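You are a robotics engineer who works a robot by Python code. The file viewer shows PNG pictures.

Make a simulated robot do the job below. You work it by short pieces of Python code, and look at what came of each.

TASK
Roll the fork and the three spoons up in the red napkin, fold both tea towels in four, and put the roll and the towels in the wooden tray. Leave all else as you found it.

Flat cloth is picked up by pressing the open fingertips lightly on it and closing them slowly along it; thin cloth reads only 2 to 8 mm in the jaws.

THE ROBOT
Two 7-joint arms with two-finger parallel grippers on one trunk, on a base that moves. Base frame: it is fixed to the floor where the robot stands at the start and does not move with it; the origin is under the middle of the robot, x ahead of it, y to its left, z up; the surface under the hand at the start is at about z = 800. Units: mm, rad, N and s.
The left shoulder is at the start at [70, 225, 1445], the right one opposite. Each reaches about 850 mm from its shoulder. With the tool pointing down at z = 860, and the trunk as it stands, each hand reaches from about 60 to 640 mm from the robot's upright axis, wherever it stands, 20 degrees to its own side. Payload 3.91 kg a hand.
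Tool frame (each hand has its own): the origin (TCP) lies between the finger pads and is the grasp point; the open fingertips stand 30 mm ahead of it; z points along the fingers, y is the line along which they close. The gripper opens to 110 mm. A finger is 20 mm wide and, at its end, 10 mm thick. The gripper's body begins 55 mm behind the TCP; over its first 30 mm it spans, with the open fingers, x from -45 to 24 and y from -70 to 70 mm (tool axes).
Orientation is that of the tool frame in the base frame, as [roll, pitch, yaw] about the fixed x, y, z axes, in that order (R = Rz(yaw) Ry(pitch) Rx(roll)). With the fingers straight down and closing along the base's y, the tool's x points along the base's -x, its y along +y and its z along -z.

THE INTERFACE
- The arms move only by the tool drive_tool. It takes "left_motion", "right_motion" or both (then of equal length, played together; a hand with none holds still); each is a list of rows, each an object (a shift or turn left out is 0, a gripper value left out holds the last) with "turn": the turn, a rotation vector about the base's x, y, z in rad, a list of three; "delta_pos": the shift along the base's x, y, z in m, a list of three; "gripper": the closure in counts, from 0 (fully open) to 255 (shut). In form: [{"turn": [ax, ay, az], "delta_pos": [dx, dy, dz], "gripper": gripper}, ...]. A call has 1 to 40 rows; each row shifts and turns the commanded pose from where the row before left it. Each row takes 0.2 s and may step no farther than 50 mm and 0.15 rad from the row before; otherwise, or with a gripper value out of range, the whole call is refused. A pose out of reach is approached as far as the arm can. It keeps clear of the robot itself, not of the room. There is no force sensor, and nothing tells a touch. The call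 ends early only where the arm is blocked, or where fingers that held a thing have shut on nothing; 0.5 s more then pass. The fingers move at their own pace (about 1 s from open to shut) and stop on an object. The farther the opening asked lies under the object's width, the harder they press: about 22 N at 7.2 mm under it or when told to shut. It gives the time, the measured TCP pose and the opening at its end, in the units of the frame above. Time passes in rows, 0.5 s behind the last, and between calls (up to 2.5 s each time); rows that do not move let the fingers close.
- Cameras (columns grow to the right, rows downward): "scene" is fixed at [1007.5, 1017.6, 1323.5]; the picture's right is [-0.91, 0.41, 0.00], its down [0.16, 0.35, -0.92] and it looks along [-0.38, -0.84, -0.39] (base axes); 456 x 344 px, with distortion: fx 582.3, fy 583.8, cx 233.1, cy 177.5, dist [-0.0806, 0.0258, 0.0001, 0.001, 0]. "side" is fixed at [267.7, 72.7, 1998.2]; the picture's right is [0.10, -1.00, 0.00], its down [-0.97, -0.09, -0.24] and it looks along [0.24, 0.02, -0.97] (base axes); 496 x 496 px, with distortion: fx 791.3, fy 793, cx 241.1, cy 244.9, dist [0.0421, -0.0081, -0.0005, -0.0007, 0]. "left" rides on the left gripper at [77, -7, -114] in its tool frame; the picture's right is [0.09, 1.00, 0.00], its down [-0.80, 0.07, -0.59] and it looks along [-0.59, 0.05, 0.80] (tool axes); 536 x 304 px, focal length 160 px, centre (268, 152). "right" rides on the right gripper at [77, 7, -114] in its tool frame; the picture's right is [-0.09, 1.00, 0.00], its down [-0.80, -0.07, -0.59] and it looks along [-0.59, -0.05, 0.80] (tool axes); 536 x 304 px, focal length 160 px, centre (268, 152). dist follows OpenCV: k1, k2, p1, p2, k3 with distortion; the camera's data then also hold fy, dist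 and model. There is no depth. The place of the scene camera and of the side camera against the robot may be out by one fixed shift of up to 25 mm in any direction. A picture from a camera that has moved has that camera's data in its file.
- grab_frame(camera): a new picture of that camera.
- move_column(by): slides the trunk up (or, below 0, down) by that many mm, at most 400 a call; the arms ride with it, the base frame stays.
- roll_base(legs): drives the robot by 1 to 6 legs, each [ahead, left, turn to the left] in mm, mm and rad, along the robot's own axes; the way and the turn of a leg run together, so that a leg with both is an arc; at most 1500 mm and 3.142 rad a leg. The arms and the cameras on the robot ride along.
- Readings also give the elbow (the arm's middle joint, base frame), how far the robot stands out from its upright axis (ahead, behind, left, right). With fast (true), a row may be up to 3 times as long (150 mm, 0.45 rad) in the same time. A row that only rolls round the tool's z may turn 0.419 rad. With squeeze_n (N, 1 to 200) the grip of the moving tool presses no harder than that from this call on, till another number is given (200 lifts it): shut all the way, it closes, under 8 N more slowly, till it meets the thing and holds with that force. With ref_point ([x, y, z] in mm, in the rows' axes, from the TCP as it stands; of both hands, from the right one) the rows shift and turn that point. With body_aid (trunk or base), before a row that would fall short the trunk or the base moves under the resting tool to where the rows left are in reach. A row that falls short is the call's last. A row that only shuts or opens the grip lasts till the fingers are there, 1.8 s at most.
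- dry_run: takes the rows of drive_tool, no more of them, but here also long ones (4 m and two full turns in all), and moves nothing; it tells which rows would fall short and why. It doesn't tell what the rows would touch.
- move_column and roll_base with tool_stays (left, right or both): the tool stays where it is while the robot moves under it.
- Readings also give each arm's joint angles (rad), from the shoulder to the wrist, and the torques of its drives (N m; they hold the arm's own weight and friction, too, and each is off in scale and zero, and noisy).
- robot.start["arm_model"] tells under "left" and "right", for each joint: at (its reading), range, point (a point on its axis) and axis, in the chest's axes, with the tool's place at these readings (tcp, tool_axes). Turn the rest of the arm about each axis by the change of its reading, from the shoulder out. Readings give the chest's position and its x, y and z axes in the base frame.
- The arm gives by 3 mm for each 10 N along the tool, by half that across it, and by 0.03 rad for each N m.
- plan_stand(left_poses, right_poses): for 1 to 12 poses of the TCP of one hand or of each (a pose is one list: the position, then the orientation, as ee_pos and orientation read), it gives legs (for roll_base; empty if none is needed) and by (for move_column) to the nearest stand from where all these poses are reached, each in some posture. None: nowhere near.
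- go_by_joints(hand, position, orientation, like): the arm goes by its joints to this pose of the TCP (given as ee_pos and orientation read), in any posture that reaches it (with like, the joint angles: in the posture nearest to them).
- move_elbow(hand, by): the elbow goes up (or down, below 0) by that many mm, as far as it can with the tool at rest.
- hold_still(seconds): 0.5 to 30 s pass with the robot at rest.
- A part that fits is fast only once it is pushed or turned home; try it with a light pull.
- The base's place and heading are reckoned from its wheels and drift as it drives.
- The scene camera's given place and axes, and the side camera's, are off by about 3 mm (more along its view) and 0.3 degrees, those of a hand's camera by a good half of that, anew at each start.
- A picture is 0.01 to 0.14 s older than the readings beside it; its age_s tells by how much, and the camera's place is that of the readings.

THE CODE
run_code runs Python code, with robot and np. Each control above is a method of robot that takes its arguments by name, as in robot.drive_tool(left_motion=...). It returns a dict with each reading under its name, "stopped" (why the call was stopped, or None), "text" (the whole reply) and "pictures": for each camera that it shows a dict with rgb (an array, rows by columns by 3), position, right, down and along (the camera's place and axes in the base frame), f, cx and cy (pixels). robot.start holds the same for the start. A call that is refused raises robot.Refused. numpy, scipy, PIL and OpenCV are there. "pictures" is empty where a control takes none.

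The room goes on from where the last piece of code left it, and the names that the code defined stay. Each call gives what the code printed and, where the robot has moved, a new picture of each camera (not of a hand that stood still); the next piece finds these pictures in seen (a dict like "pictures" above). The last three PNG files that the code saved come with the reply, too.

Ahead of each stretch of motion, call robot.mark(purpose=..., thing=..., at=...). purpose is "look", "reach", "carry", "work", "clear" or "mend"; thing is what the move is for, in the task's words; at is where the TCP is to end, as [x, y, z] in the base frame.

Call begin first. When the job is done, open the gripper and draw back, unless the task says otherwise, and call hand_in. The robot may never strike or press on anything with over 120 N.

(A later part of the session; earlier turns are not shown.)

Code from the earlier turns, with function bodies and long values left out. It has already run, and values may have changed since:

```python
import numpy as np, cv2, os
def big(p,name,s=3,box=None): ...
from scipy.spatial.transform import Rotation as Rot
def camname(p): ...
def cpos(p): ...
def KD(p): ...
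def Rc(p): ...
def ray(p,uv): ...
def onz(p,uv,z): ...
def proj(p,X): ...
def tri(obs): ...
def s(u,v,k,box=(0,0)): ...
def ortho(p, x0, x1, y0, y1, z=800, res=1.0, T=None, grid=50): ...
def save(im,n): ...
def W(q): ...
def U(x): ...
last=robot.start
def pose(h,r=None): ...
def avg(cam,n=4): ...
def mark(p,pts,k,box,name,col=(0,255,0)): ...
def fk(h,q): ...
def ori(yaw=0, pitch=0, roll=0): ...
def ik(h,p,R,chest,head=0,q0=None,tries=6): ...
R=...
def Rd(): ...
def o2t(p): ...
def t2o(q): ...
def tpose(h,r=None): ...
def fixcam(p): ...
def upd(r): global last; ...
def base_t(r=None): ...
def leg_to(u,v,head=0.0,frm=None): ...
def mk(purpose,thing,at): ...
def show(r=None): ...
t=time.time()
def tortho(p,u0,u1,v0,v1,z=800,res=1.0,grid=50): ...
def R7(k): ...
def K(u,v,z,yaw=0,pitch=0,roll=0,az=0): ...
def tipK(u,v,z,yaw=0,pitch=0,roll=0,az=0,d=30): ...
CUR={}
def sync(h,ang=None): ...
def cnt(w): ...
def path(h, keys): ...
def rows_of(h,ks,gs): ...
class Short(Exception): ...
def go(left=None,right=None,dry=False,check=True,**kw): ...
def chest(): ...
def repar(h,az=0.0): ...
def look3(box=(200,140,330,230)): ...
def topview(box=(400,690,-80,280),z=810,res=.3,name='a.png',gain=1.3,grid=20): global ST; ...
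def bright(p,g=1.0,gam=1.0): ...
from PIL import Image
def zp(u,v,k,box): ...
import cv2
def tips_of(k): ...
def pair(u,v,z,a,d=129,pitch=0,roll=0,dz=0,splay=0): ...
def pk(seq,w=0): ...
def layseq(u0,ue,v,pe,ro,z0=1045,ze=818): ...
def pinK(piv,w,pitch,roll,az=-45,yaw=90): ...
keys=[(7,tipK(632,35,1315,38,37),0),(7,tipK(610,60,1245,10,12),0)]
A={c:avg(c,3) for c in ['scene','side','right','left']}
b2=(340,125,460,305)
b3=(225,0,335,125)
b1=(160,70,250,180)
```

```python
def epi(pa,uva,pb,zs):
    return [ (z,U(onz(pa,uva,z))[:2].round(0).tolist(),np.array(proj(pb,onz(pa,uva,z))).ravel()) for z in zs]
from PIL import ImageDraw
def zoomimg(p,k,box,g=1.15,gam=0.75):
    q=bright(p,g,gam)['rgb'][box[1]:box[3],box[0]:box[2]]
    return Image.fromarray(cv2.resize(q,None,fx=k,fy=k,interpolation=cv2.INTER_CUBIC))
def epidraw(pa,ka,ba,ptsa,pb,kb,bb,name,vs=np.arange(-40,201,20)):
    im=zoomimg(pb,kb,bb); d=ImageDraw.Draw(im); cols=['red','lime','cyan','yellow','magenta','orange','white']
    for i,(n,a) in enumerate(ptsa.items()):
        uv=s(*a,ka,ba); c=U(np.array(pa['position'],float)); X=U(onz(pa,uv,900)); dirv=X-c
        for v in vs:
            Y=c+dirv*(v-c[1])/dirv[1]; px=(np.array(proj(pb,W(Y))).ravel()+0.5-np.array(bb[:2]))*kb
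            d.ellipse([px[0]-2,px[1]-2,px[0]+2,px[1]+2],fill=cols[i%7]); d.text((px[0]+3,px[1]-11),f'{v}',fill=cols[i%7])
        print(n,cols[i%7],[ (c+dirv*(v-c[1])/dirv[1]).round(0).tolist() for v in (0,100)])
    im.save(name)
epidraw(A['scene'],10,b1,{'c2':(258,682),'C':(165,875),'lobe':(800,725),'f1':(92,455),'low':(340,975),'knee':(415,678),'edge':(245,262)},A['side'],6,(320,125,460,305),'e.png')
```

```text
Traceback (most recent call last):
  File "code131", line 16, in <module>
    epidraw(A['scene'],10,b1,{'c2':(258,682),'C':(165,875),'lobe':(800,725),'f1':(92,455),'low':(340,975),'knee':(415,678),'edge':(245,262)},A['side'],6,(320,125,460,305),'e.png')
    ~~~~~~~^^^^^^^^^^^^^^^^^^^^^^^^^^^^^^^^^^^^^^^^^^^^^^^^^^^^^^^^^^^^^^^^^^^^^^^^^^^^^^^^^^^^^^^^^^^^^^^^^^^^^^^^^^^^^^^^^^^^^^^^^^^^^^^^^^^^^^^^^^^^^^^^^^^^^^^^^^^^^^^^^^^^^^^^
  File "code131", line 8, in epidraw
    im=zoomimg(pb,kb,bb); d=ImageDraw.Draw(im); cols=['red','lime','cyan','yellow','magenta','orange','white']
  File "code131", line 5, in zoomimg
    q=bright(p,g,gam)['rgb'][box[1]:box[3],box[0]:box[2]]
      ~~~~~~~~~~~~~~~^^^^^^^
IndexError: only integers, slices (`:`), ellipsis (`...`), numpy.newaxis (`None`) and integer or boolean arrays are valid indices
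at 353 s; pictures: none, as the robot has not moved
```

```python
def zoomimg(p,k,box,g=1.15,gam=0.75):
    q=np.asarray(bright(p,g,gam))[box[1]:box[3],box[0]:box[2]].astype(np.uint8)
    return Image.fromarray(cv2.resize(q,None,fx=k,fy=k,interpolation=cv2.INTER_CUBIC))
epidraw(A['scene'],10,b1,{'c2':(258,682),'C':(165,875),'lobe':(800,725),'f1':(92,455),'low':(340,975),'knee':(415,678),'edge':(245,262)},A['side'],6,(320,125,460,305),'e.png')
```

```text
c2 red [[610.0, 0.0, 895.0], [615.0, 100.0, 929.0]]
C lime [[633.0, 0.0, 849.0], [637.0, 100.0, 887.0]]
lobe cyan [[485.0, 0.0, 878.0], [500.0, 100.0, 914.0]]
f1 yellow [[646.0, 0.0, 950.0], [648.0, 100.0, 980.0]]
low magenta [[593.0, 0.0, 822.0], [600.0, 100.0, 862.0]]
knee orange [[574.0, 0.0, 894.0], [582.0, 100.0, 928.0]]
edge white [[610.0, 0.0, 993.0], [615.0, 100.0, 1019.0]]
at 353 s; pictures: e.png
```

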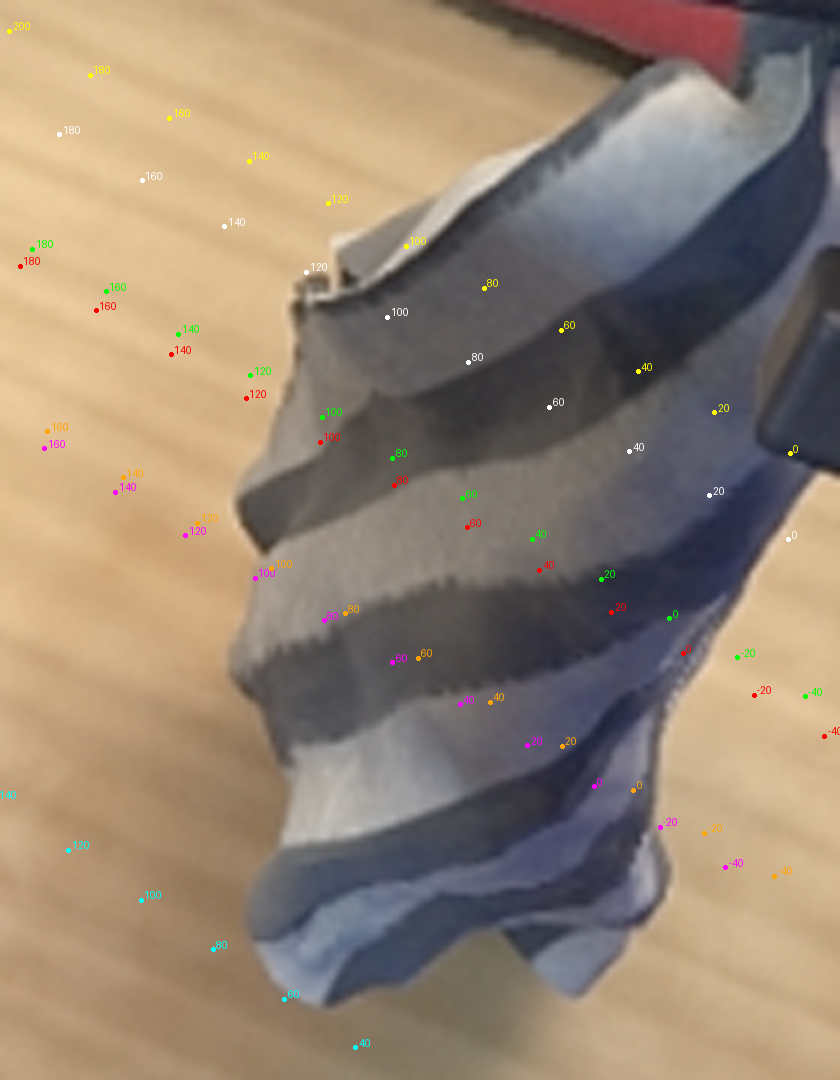

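```python
kR=[(12,tipK(610,50,1245,92,12),0)]
kL=[(12,tipK(590,215,1040,-90,0,-62,8),50)]
try: go(kL,kR,dry=True)
except Exception as e: print(e)
k=kL[0][1]; print(ik('left',k[:3],R7(k),chest()[0],0,np.array([0.16,0.38,-0.39,1.46,-1.03,-0.15,0.13]),1), ik('left',k[:3],R7(k),chest()[0],0,np.array(last['left_joint angles']),1))
```

```text
stretched 1.04 rows 13
13 left hand would fall short: row 3, 4, 5, 6, 7, 8, 9, 10, 11 (row 3: the arm would meet the robot's body; short by 5.0 mm and 0.052 rad; another posture of the arm reaches the last pose; with body_aid the robot looks for a place from which the rows are in reach)
(np.float64(0.000275971687814676), array([ 0.2 ,  0.65, -0.21,  1.44, -1.36,  0.18,  0.12])) (np.float64(63.450001249831764), array([ 0.34, -0.37,  0.52,  1.48,  1.09, -1.98, -2.85]))
at 353 s; pictures: scene, side
```

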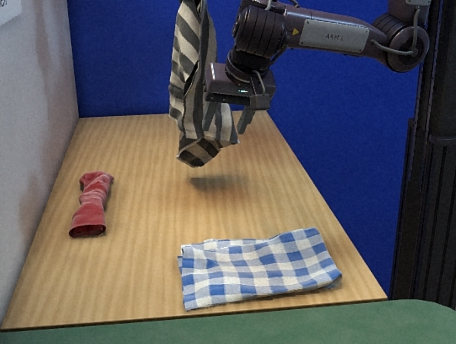

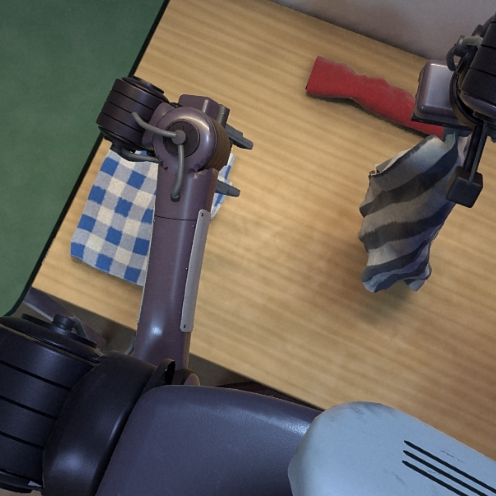

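```python
go(right=[(14,tipK(610,50,1245,92,12),0)])
robot.hold_still(seconds=3.0)
A={c:avg(c,3) for c in ['scene','side','right']}; A['right']=fixcam(A['right'])
b1=(140,0,260,190); b2=(340,100,496,290); b3=(200,0,370,150)
big(bright(A['scene'],1.2,0.7),'sc.png',6,box=b1)
big(bright(A['side'],1.2,0.75),'sd.png',6,box=b2)
big(bright(A['right'],1.2,0.65),'r.png',5,box=b3)
```

```text
right at [ 603.3   52.9 1275.1] err [-0.4  2.9  0.8] rot [-0.1 -0.3  0. ] w 3.7 q [ 2.29  0.21 -2.09  1.84 -1.05  0.37  1.57] tq [13.7, 2.36, 7.1, -6.09, 0.04, -0.15, -0.23]
at 360 s; pictures: scene, right, side, sc.png, sd.png, r.png
```

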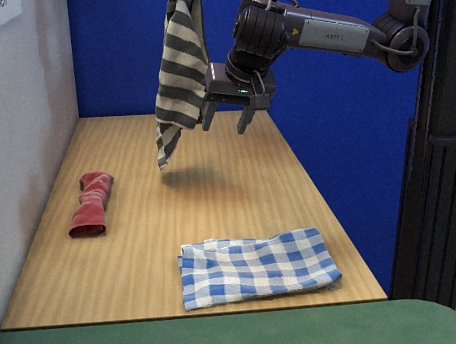

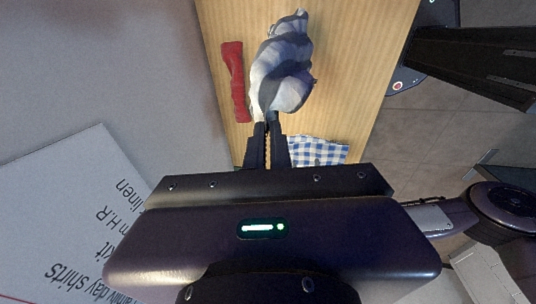

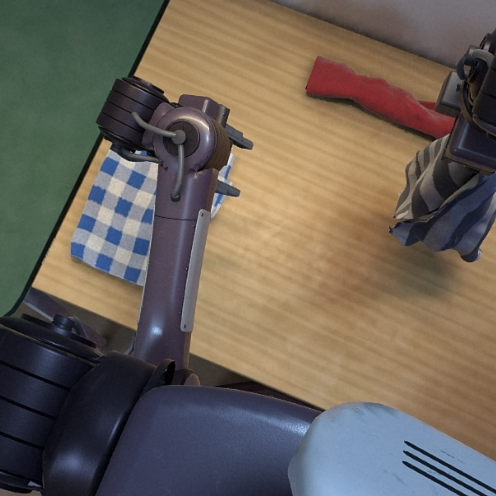

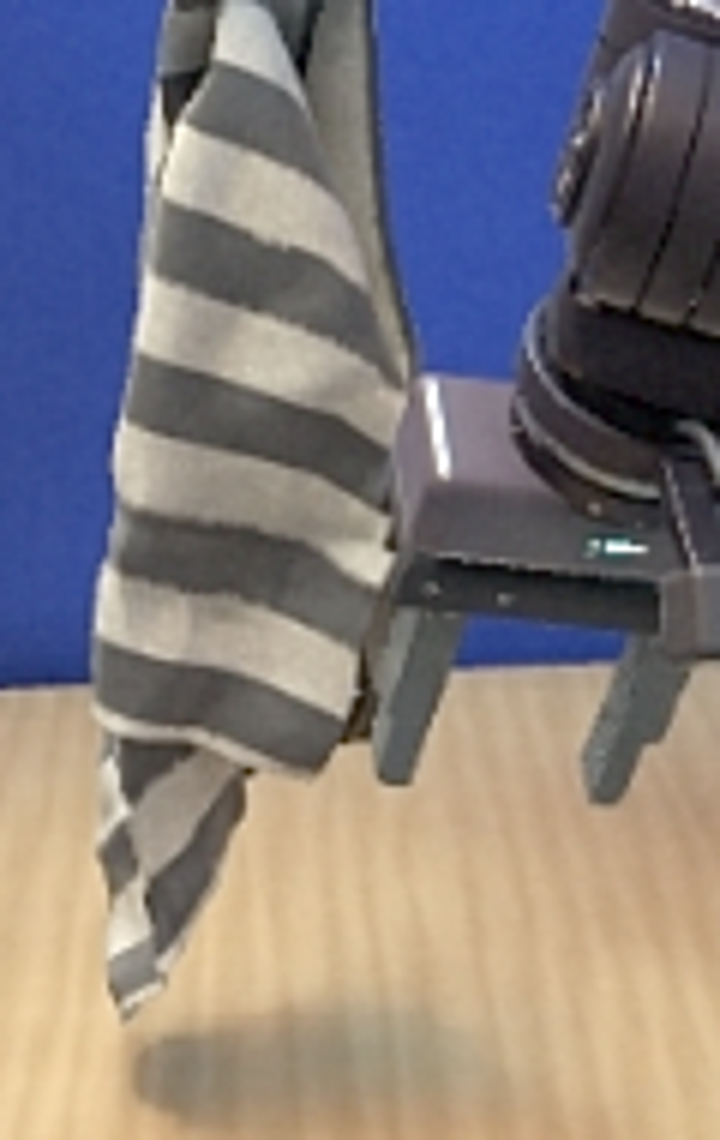

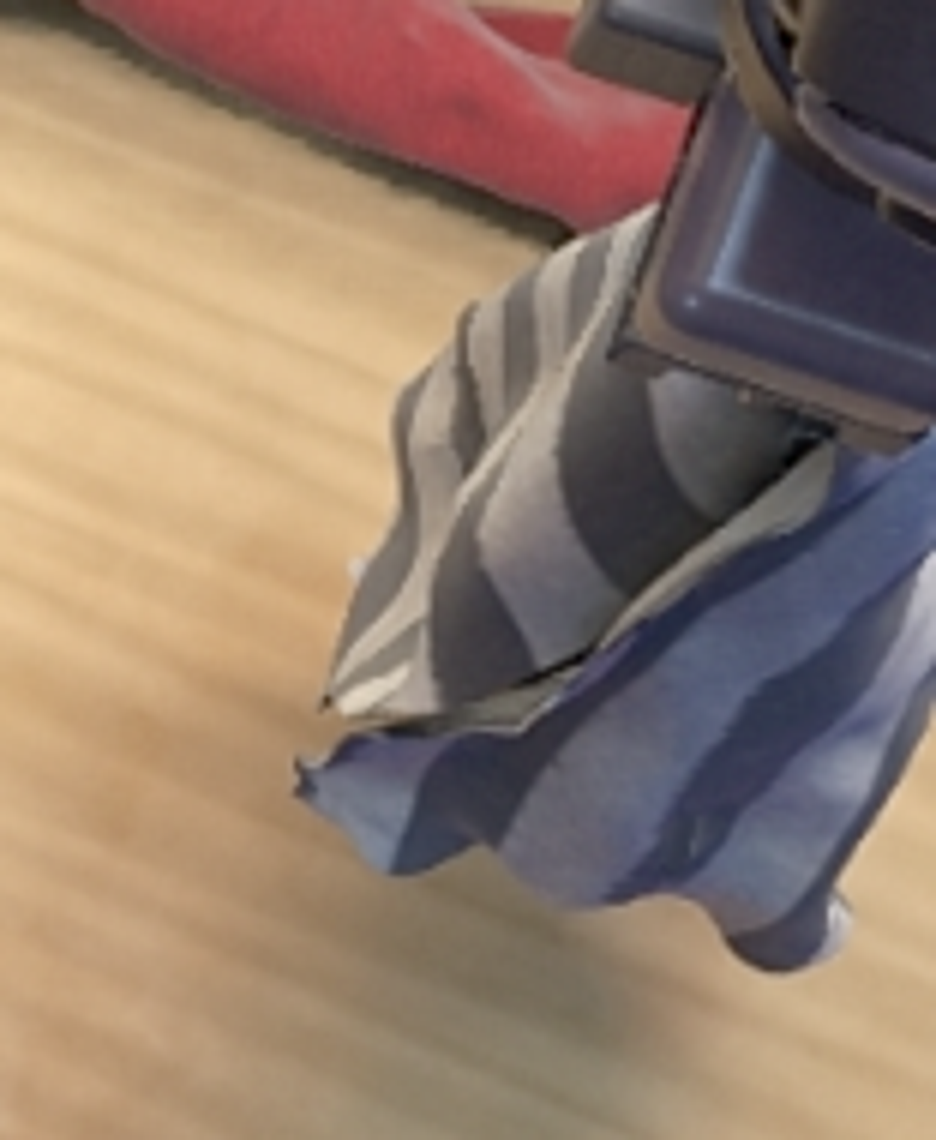

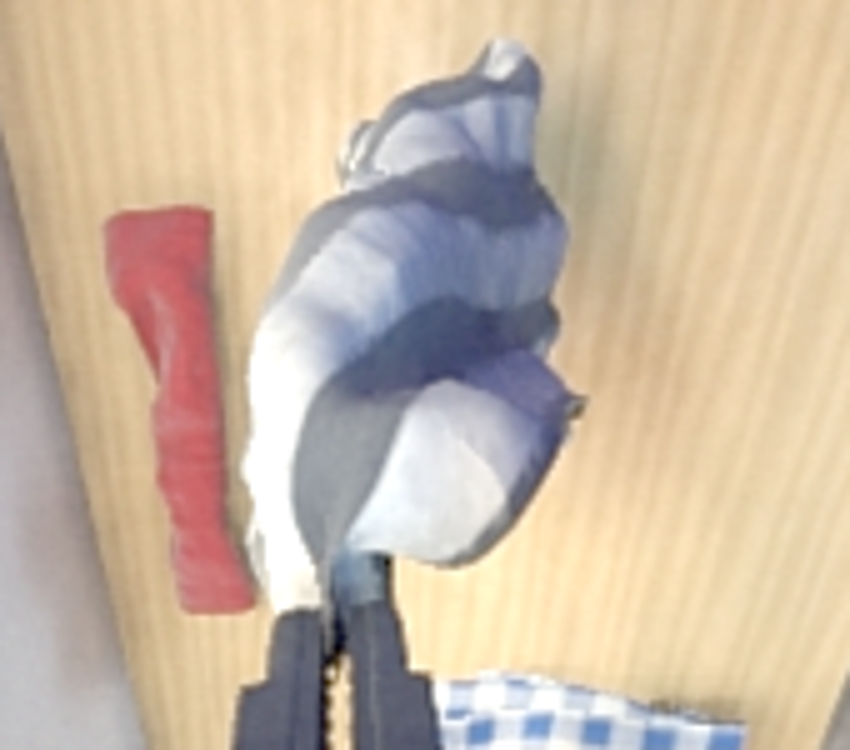

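```python
for n,obs in {'c1':[(A['scene'],s(318,770,6,b1)),(A['side'],s(323,708,6,b2))],'c2':[(A['right'],s(585,400,5,b3)),(A['side'],s(297,792,6,b2))],
              'c2b':[(A['right'],s(555,318,5,b3)),(A['side'],s(395,875,6,b2))],'c2 scene':[(A['scene'],s(372,742,6,b1)),(A['side'],s(297,792,6,b2))],
              'edge':[(A['scene'],s(413,350,6,b1)),(A['side'],s(520,728,6,b2))],'C':[(A['scene'],s(125,1020,6,b1)),(A['side'],s(352,568,6,b2))]}.items():
    X,e=tri(obs); print(n,U(X).round(0),np.round(e,1).tolist())
for z in (920,930,940,950): print(z,U(onz(A['side'],s(297,792,6,b2),z)).round(0),U(onz(A['side'],s(395,875,6,b2),z)).round(0))
from scipy.spatial.transform import Rotation as Ro
def odo_pose(h,k):
    p,R=tpose(h); Ro_=Ro.from_euler('xyz',last[h+'_orientation']).as_matrix(); M=Ro_@R.T
    return (np.array(last[h+'_ee_pos'])+M@(np.array(k[:3])-p)).tolist(), Ro.from_matrix(M@R7(k)).as_euler('xyz').tolist()
print(odo_pose('left',CUR['left']), last['left_ee_pos'], last['left_orientation'])
```

```text
c1 [597.  64. 938.] [[0.2, 0.1], [0.2, -0.3]]
c2 [557.  65. 990.] [[-0.8, 0.9], [0.9, 1.7]]
c2b [569.  37. 930.] [[0.8, -1.0], [-1.0, -1.6]]
c2 scene [575.  63. 946.] [[1.1, 0.4], [1.1, -1.6]]
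edge [ 558.   38. 1083.] [[0.0, -0.0], [0.1, -0.1]]
C [669.  62. 844.] [[1.0, 0.4], [0.8, -1.4]]
920 [581.  62. 920.] [571.  34. 920.]
930 [578.  63. 930.] [567.  35. 930.]
940 [574.  63. 940.] [564.  36. 940.]
950 [571.  64. 950.] [561.  37. 950.]
([614.0937797574016, 128.59215458567832, 1035.4130201265882], [2.932153143350474, 0.5235987755982991, 1.2810716709638383]) [614.2, 130.3, 1034.3] [2.932, 0.529, 1.286]
at 360 s; pictures: none, as the robot has not moved
```

```python
ch=chest()[0]
for ro,az in [(-75,-8),(-75,0),(-68,-8),(-68,0),(-60,-8)]:
    out=[]
    for q0 in ([0.16,0.38,-0.39,1.46,-1.03,-0.15,0.13],[0.5,0.9,-1.0,1.4,-1.0,0.3,0.4]):
        k=tipK(562,38,942,-90,0,ro,az); e,q=ik('left',k[:3],R7(k),ch,0,np.array(q0),1)
        k2=np.array(k,float); k2[:3]-=85*R7(k)[:,2]; e2,q2=ik('left',k2[:3],R7(k2),ch,0,q,1)
        out.append((round(float(e),1),q.round(2).tolist(),round(float(e2),1),q2.round(2).tolist()))
    print(ro,az,*out,sep='\n   ')
```

```text
-75
   -8
   (0.0, [0.62, 0.26, -0.94, 0.65, -1.22, 0.6, -0.29], 0.0, [0.68, 0.4, -0.97, 0.66, -1.35, 0.7, -0.36])
   (0.0, [0.69, 0.39, -1.3, 0.87, -0.83, 0.81, 0.07], 0.0, [0.74, 0.55, -1.33, 0.92, -0.91, 0.93, 0.03])
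-75
   0
   (0.0, [0.39, 0.28, -0.6, 0.87, -1.2, 0.34, -0.27], 0.0, [0.37, 0.44, -0.53, 0.95, -1.32, 0.41, -0.27])
   (0.0, [0.52, 0.46, -1.1, 1.04, -0.77, 0.64, 0.11], 0.0, [0.51, 0.65, -1.06, 1.14, -0.84, 0.74, 0.1])
-68
   -8
   (0.0, [0.5, 0.25, -0.65, 0.81, -1.3, 0.22, -0.28], 0.0, [0.51, 0.41, -0.58, 0.89, -1.43, 0.27, -0.27])
   (0.0, [0.66, 0.43, -1.2, 1.0, -0.89, 0.59, 0.09], 0.0, [0.69, 0.61, -1.17, 1.09, -0.99, 0.68, 0.07])
-68
   0
   (0.0, [0.33, 0.29, -0.54, 1.03, -1.17, 0.15, -0.17], 0.0, [0.29, 0.46, -0.44, 1.17, -1.3, 0.21, -0.13])
   (0.0, [0.51, 0.5, -1.07, 1.17, -0.78, 0.46, 0.17], 0.0, [0.49, 0.7, -1.0, 1.3, -0.85, 0.54, 0.18])
-60
   -8
   (0.0, [0.45, 0.28, -0.6, 1.0, -1.27, 0.02, -0.16], 0.0, [0.44, 0.43, -0.51, 1.13, -1.41, 0.07, -0.1])
   (0.0, [0.65, 0.46, -1.16, 1.13, -0.91, 0.38, 0.15], 0.0, [0.67, 0.66, -1.09, 1.27, -1.01, 0.45, 0.17])
at 360 s; pictures: none, as the robot has not moved
```

```python
kg=tipK(560,38,941,-90,0,-72,-4)
kp=np.array(kg,float); kp[:3]-=90*R7(kg)[:,2]
e,q=ik('left',kp[:3],R7(kp),ch,0,np.array([0.55,0.68,-1.05,1.15,-0.9,0.65,0.1]),1); print(e,q.round(2))
pos,ori=odo_pose('left',kp)
mk('reach','grey tea towel corner',tuple(kg[:3]))
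r=robot.go_by_joints(hand='left',position=pos,orientation=ori,like=q.tolist()); upd(r); print(r['stopped'])
CUR['left']=np.array(kp,float); sync('left'); print(CUR['left']); show()
A={c:avg(c,3) for c in ['scene','side','left']}; A['left']=fixcam(A['left'])
b2=(290,140,470,290); bl=(190,50,350,180)
big(bright(A['side'],1.2,0.75),'sd.png',6,box=b2)
big(bright(A['left'],1.25,0.7),'l.png',7,box=bl)
```

```text
0.0001854155118608848 [ 0.59  0.64 -1.1   1.11 -0.94  0.72  0.06]
None
[568.12 152.04 978.3  -90.     0.   -72.    -4.  ]
left [568.1 152.  978.3] z [-0.06 -0.95 -0.31] y [ 1.   -0.07 -0.  ] w 54.0 q [ 0.58  0.65 -1.09  1.14 -0.93  0.7   0.07] tq [12.04, 3.27, 6.25, 3.92, 0.21, 0.95, -0.02]
right [ 603.5   53.5 1275. ] z [ 0.21 -0.   -0.98] y [-0.98 -0.04 -0.21] w 3.7 q [ 2.29  0.21 -2.09  1.84 -1.05  0.37  1.57] tq [14.1, 1.94, 6.98, -5.21, 0.0, -0.25, -0.14]
t 364.4 base [131.97  75.96  -0.  ] chest z 1445.0
at 368 s; pictures: scene, left, side, sd.png, l.png
```

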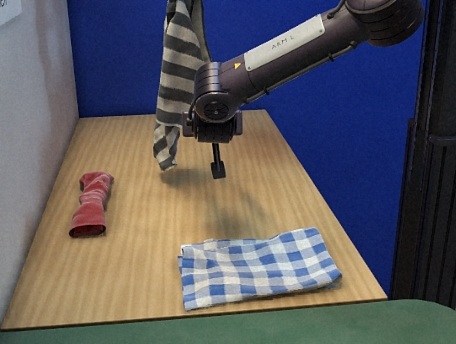

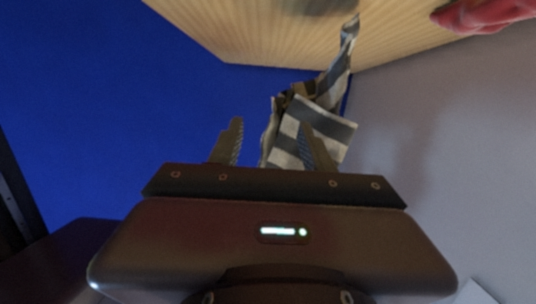

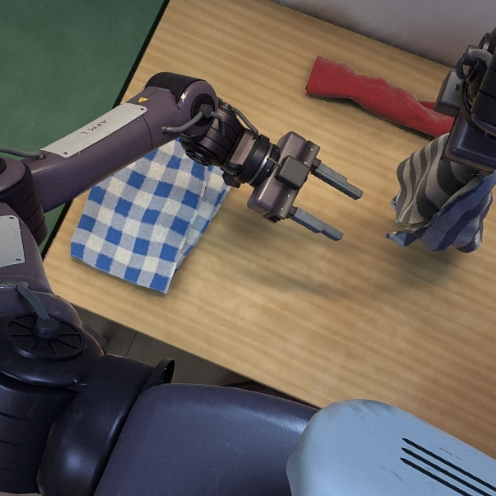

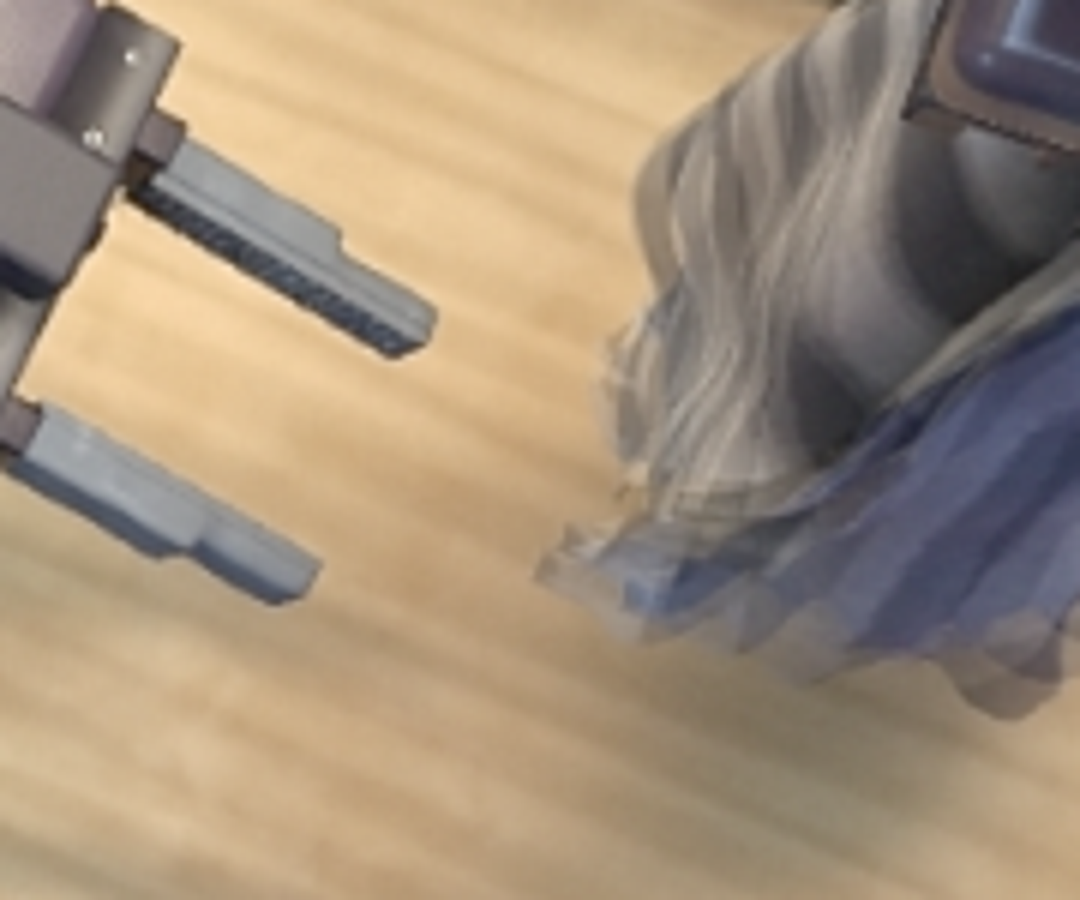

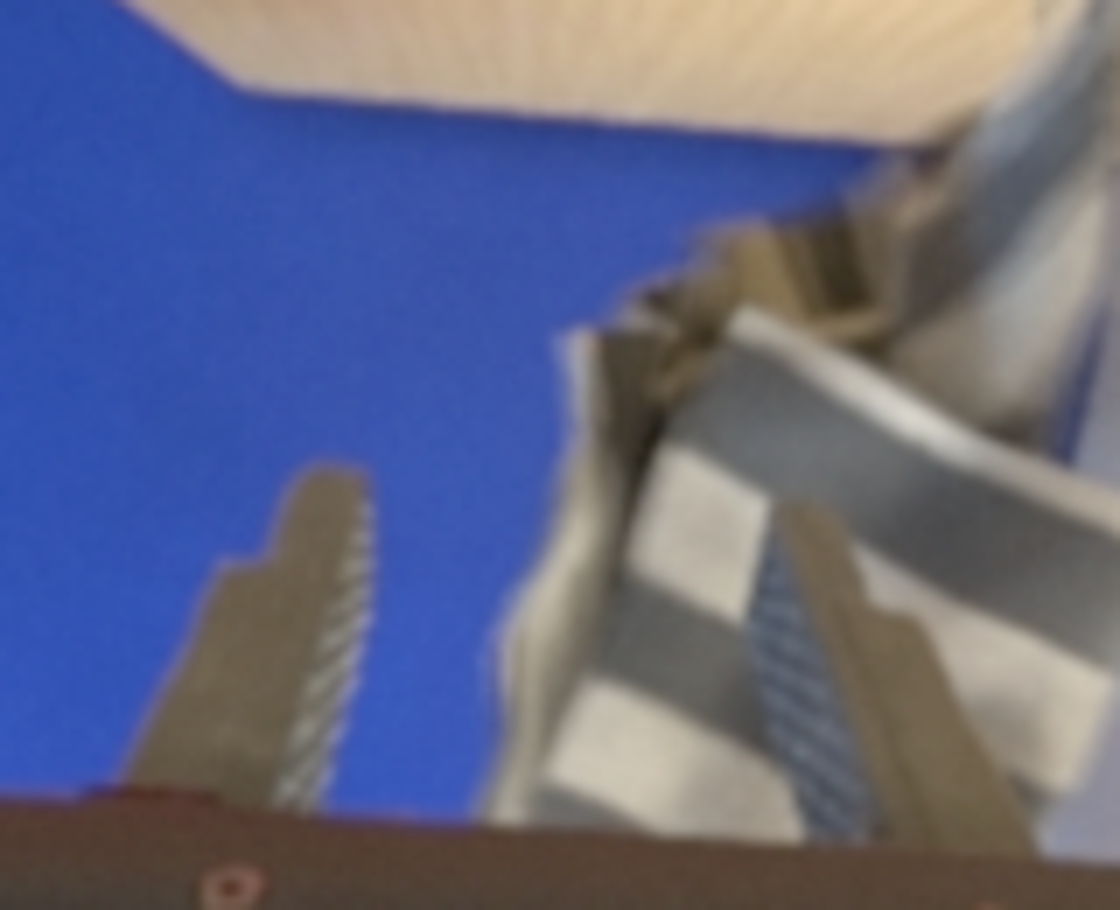

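```python
robot.hold_still(seconds=6.0)
A={c:avg(c,3) for c in ['scene','side','left']}; A['left']=fixcam(A['left'])
big(bright(A['side'],1.2,0.75),'sd.png',6,box=b2)
big(bright(A['left'],1.25,0.7),'l.png',7,box=bl)
show()
```

```text
left [568.1 152.  978.3] z [-0.06 -0.95 -0.31] y [ 1.   -0.07 -0.  ] w 54.0 q [ 0.58  0.65 -1.09  1.14 -0.93  0.7   0.07] tq [12.04, 3.27, 6.25, 3.92, 0.21, 0.95, -0.02]
right [ 603.5   53.5 1275. ] z [ 0.21 -0.   -0.98] y [-0.98 -0.04 -0.21] w 3.7 q [ 2.29  0.21 -2.09  1.84 -1.05  0.37  1.57] tq [14.1, 1.94, 6.98, -5.21, 0.0, -0.25, -0.14]
t 364.4 base [131.97  75.96  -0.  ] chest z 1445.0
at 375 s; pictures: scene, side, sd.png, l.png
```

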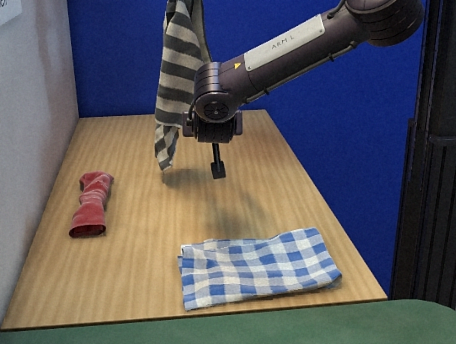

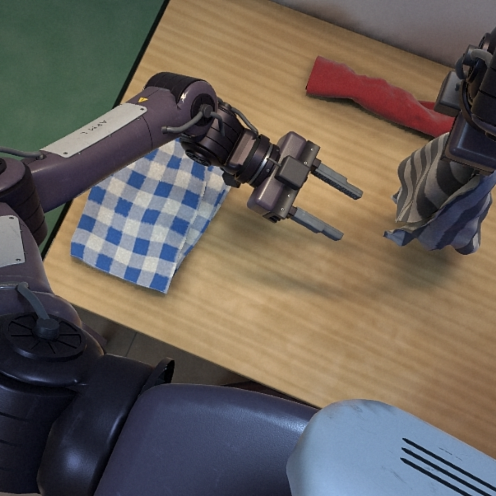

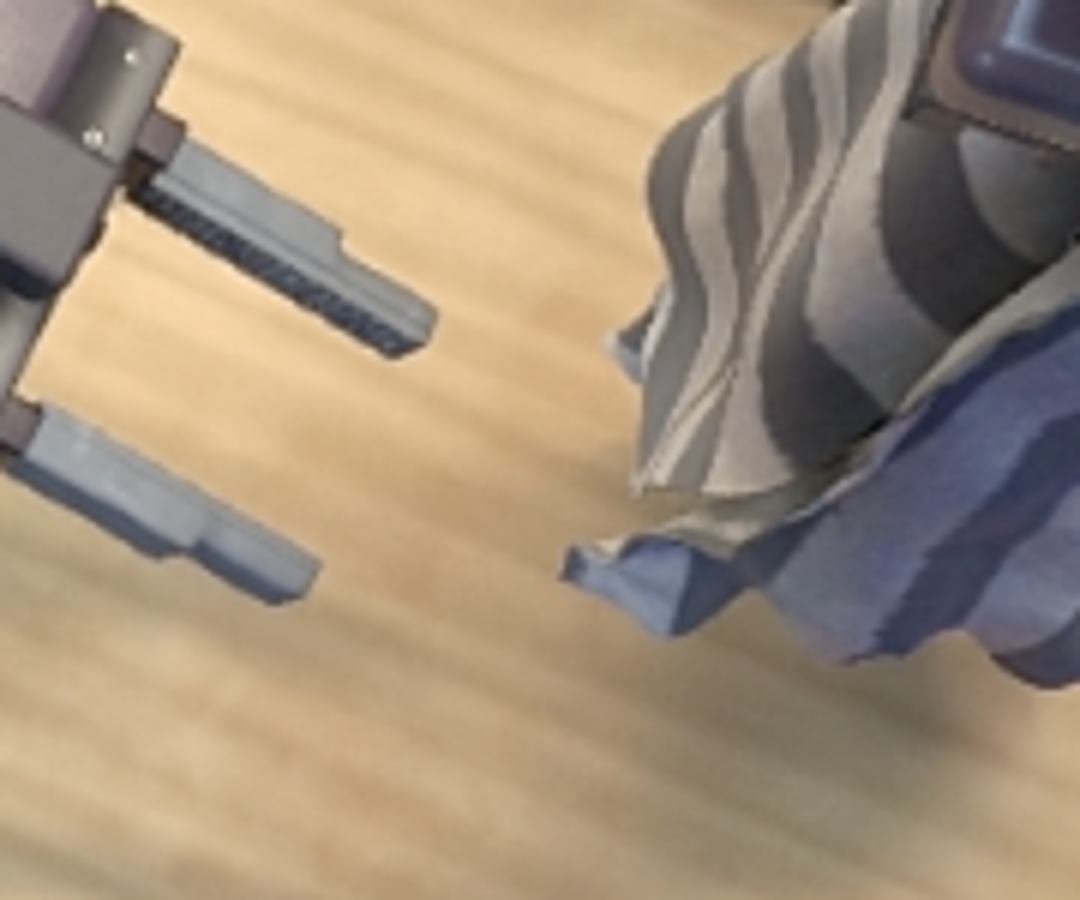

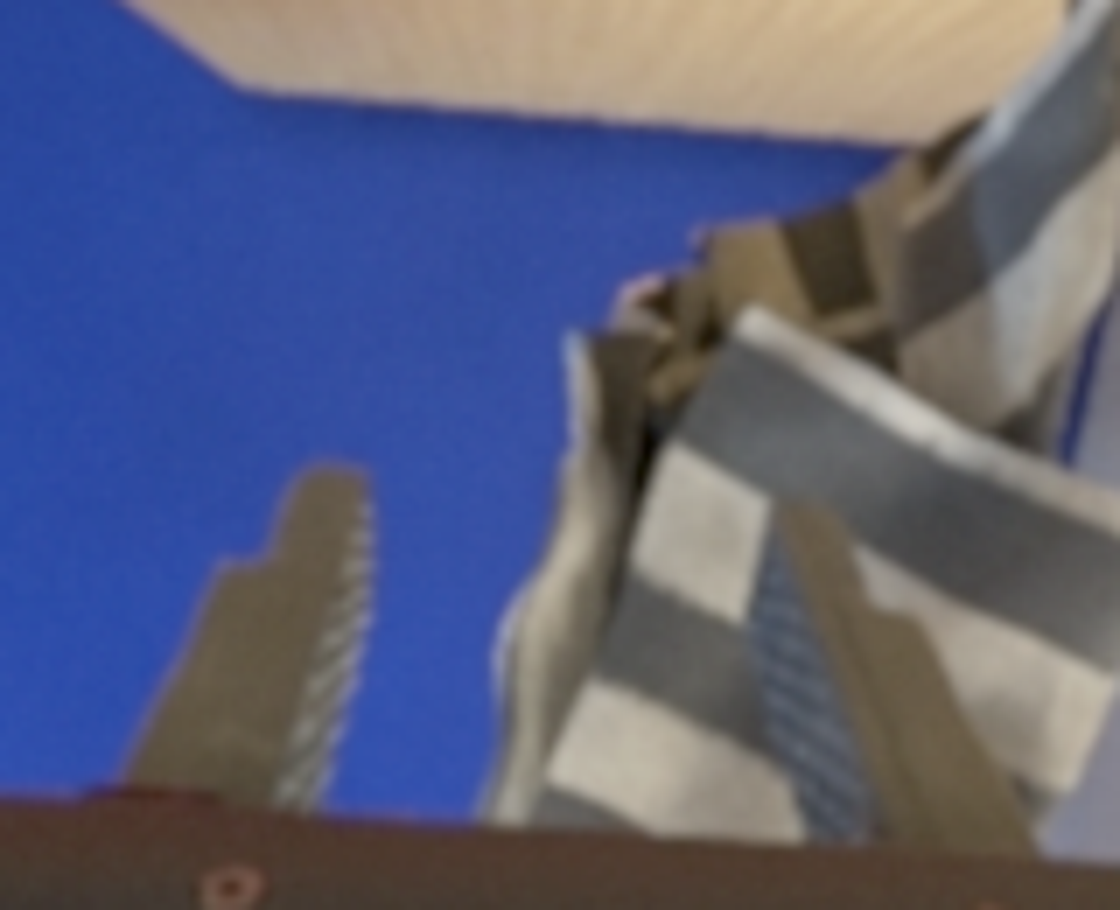

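```python
for n,a,b in [('c2',(572,335),(562,576)),('c1',(750,305),(635,492)),('edge1',(572,470),(572,546)),('edge2',(500,650),(625,540)),('bottom',(600,332),(665,637))]:
    X,e=tri([(A['left'],s(*a,7,bl)),(A['side'],s(*b,6,b2))]); print(n,U(X).round(0),np.round(e,1).tolist())
k=CUR['left']; R=R7(k); t=tips_of(k)
for sy in (27,-27):
    for sx in (10,-10):
        X=W(t+sy*R[:,1]+sx*R[:,0]); print(sy,sx,((np.array(proj(A['side'],X)).ravel()+0.5-np.array(b2[:2]))*6).round(0),((np.array(proj(A['left'],X)).ravel()+0.5-np.array(bl[:2]))*7).round(0))
```

```text
c2 [566.  69. 938.] [[0.3, 0.1], [-0.1, 0.3]]
c1 [597.  59. 929.] [[-1.3, -0.6], [0.4, -1.2]]
edge1 [567.  71. 962.] [[-0.5, -0.2], [0.2, -0.4]]
edge2 [ 558.   63. 1000.] [[1.1, 0.5], [-0.4, 1.2]]
bottom [567.  42. 935.] [[-2.6, -1.1], [1.1, -2.7]]
Traceback (most recent call last):
  File "code139", line 3, in <module>
    k=CUR['left']; R=R7(k); t=tips_of(k)
                     ~~^^^
  File "code9", line 4, in R7
    def R7(k): return Rot.from_euler('z',k[6],degrees=True).as_matrix()@ori(k[3],k[4],k[5])
                                                                        ~~~^^^^^^^^^^^^^^^^
TypeError: 'list' object is not callable
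at 375 s; pictures: none, as the robot has not moved
```

```python
def ori(yaw,pitch,roll):
    return (Rot.from_euler('x',roll,degrees=True)*Rot.from_euler('y',-pitch,degrees=True)*Rot.from_euler('z',yaw,degrees=True)).as_matrix()@np.diag([-1.,1,-1])
for h in ('left','right'): print(h,CUR[h],np.abs(R7(CUR[h])-tpose(h)[1]).max().round(3))
k=CUR['left']; Rk=R7(k); tk=tips_of(k)
for sy in (27,-27):
    for sx in (10,-10):
        X=W(tk+sy*Rk[:,1]+sx*Rk[:,0]); print(sy,sx,((np.array(proj(A['side'],X)).ravel()+0.5-np.array(b2[:2]))*6).round(0),((np.array(proj(A['left'],X)).ravel()+0.5-np.array(bl[:2]))*7).round(0))
for n,a,b in [('far tip',(783,503),(392,358)),('near tip',(368,468),(305,595))]:
    X,e=tri([(A['left'],s(*a,7,bl)),(A['side'],s(*b,6,b2))]); print(n,U(X).round(0),np.round(e,1).tolist())
print((tk+27*Rk[:,1]+10*Rk[:,0]).round(0),(tk-27*Rk[:,1]+10*Rk[:,0]).round(0))
```

```text
left [568.12 152.04 978.3  -90.     0.   -72.    -4.  ] 0.002
right [ 603.76   50.   1274.34   92.     12.      0.      0.  ] 0.005
27 10 [387. 359.] [744. 510.]
27 -10 [424. 345.] [718. 630.]
-27 10 [289. 564.] [359. 479.]
-27 -10 [324. 554.] [361. 603.]
far tip [597. 124. 957.] [[-2.0, -0.9], [0.3, -1.6]]
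near tip [537. 122. 958.] [[-2.4, -0.9], [1.0, -1.6]]
[593. 125. 960.] [539. 129. 960.]
at 375 s; pictures: none, as the robot has not moved
```

```python
go(left=[(4,tipK(563,95,965,-90,0,-74,-3),30),(5,tipK(560,47,952,-90,0,-74,-3),30),(1,None,30)])
A={c:robot.grab_frame(camera=c)['pictures'][c] for c in ['scene','side','left']}; A['left']=fixcam(A['left'])
big(bright(A['side'],1.2,0.75),'sd.png',6,box=b2)
big(bright(A['left'],1.25,0.7),'l.png',7,box=bl)
```

```text
left at [561.3  75.1 960.1] err [-0.2 -0.7 -0.2] rot [-0.   0.  -0.2] w 30.3 q [ 0.55  0.48 -1.09  1.08 -0.84  0.63  0.09] tq [11.96, 1.57, 5.61, 4.62, 0.22, 1.05, -0.1]
at 378 s; pictures: scene, left, side, sd.png, l.png
```

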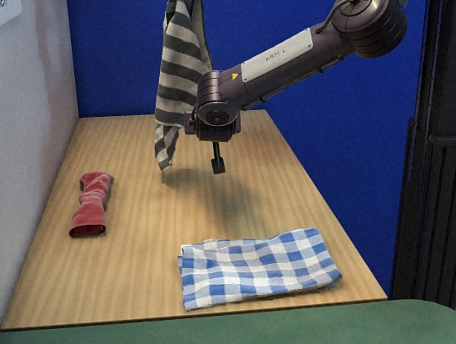

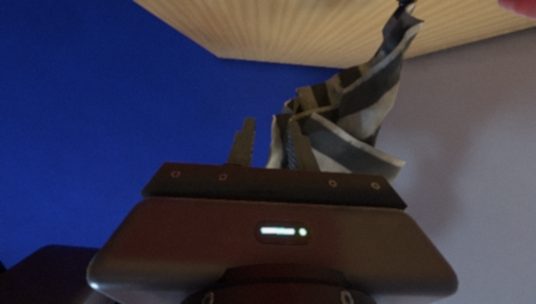

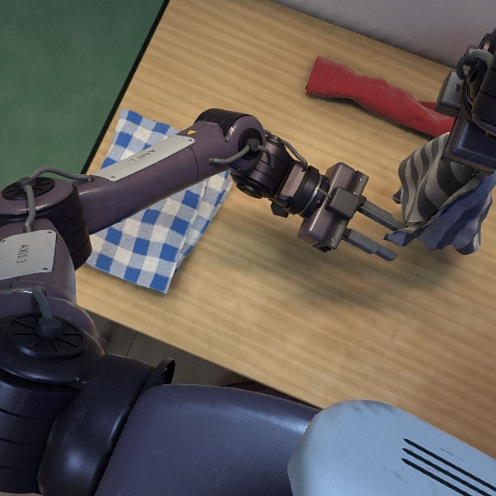

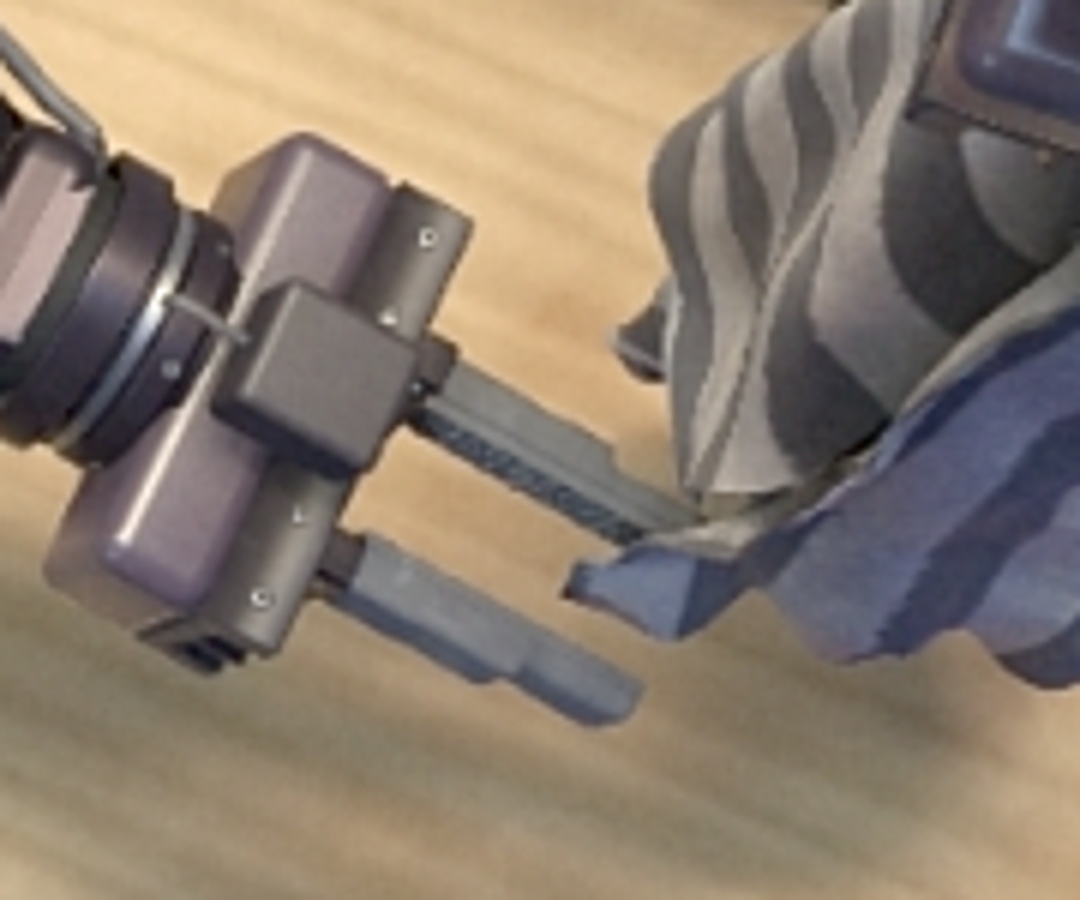

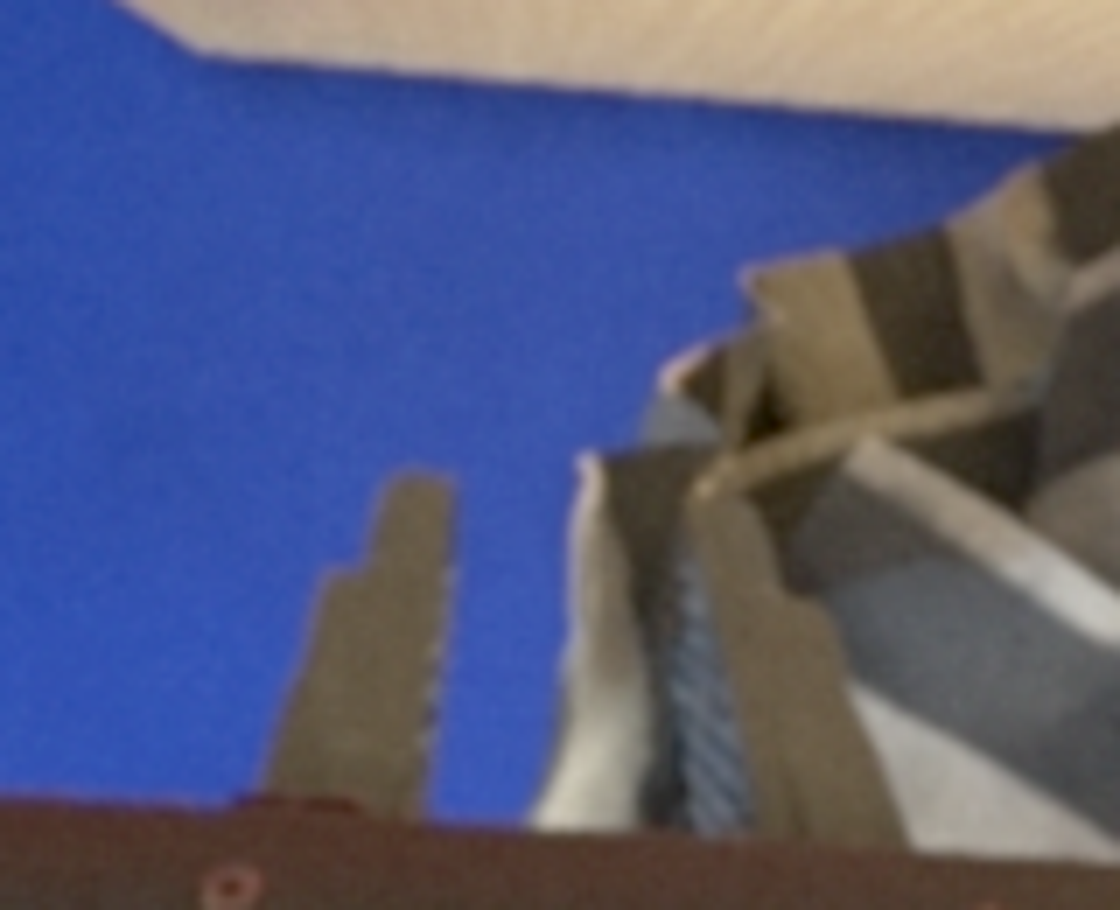

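```python
go(left=[(4,None,(0,)),(2,None,0)])
A={c:robot.grab_frame(camera=c)['pictures'][c] for c in ['side','left']}
big(bright(A['side'],1.2,0.75),'sd.png',6,box=b2)
big(bright(A['left'],1.25,0.7),'l.png',7,box=bl)
print(np.linalg.norm(tips_of(CUR['left'])-tips_of(CUR['right'])))
for ye in (10,-30,-90):
    L=[(5,tipK(580,130,985,-90,6,-55,-2),0),(7,tipK(640,215,1080,-90,18,-25,0),0),(7,tipK(680,245,1130,-90,25,-3,0),0)]
    Rr=[(5,tipK(625,25,1230,70,14),0),(7,tipK(660,-25,1170,(70+ye)/2,20),0),(7,tipK(680,-50,1130,ye,25),0)]
    print(ye,[np.linalg.norm(tips_of(a[1])-tips_of(b[1])).round(0) for a,b in zip(L,Rr)],end=' ')
    try: go(L,Rr,dry=True)
    except Exception as e: print(e)
```

```text
left at [561.3  75.2 960.4] err [-0.2 -0.6  0.1] rot [-0.2  0.3 -0.3] w 1.9 q [ 0.55  0.48 -1.09  1.08 -0.85  0.63  0.09] tq [12.4, 1.03, 5.47, 4.59, 0.16, 1.07, -0.1]
297.25073591162055
10 [np.float64(270.0), np.float64(257.0), np.float64(295.0)] 19 every row is in reach
-30 [np.float64(270.0), np.float64(257.0), np.float64(295.0)] stretched 1.04 rows 22
22 right hand would fall short: row 21 (row 21: joint 5, 7 at its end (1 is at the shoulder); short by 3.0 mm and 0.087 rad; another posture of the arm reaches the last pose; with body_aid the robot looks for a place from which the rows are in reach)
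-90 [np.float64(270.0), np.float64(257.0), np.float64(295.0)] stretched 1.6 rows 32
32 right hand would fall short: row 21, 22, 23, 24, 25, 26, 27, 28, 29, 30, 31 (row 21: joint 5, 7 at its end (1 is at the shoulder); short by 2.0 mm and 0.052 rad; another posture of the arm reaches the last pose; with body_aid the robot looks for a place from which the rows are in reach)
at 380 s; pictures: scene, left, side, sd.png, l.png
```

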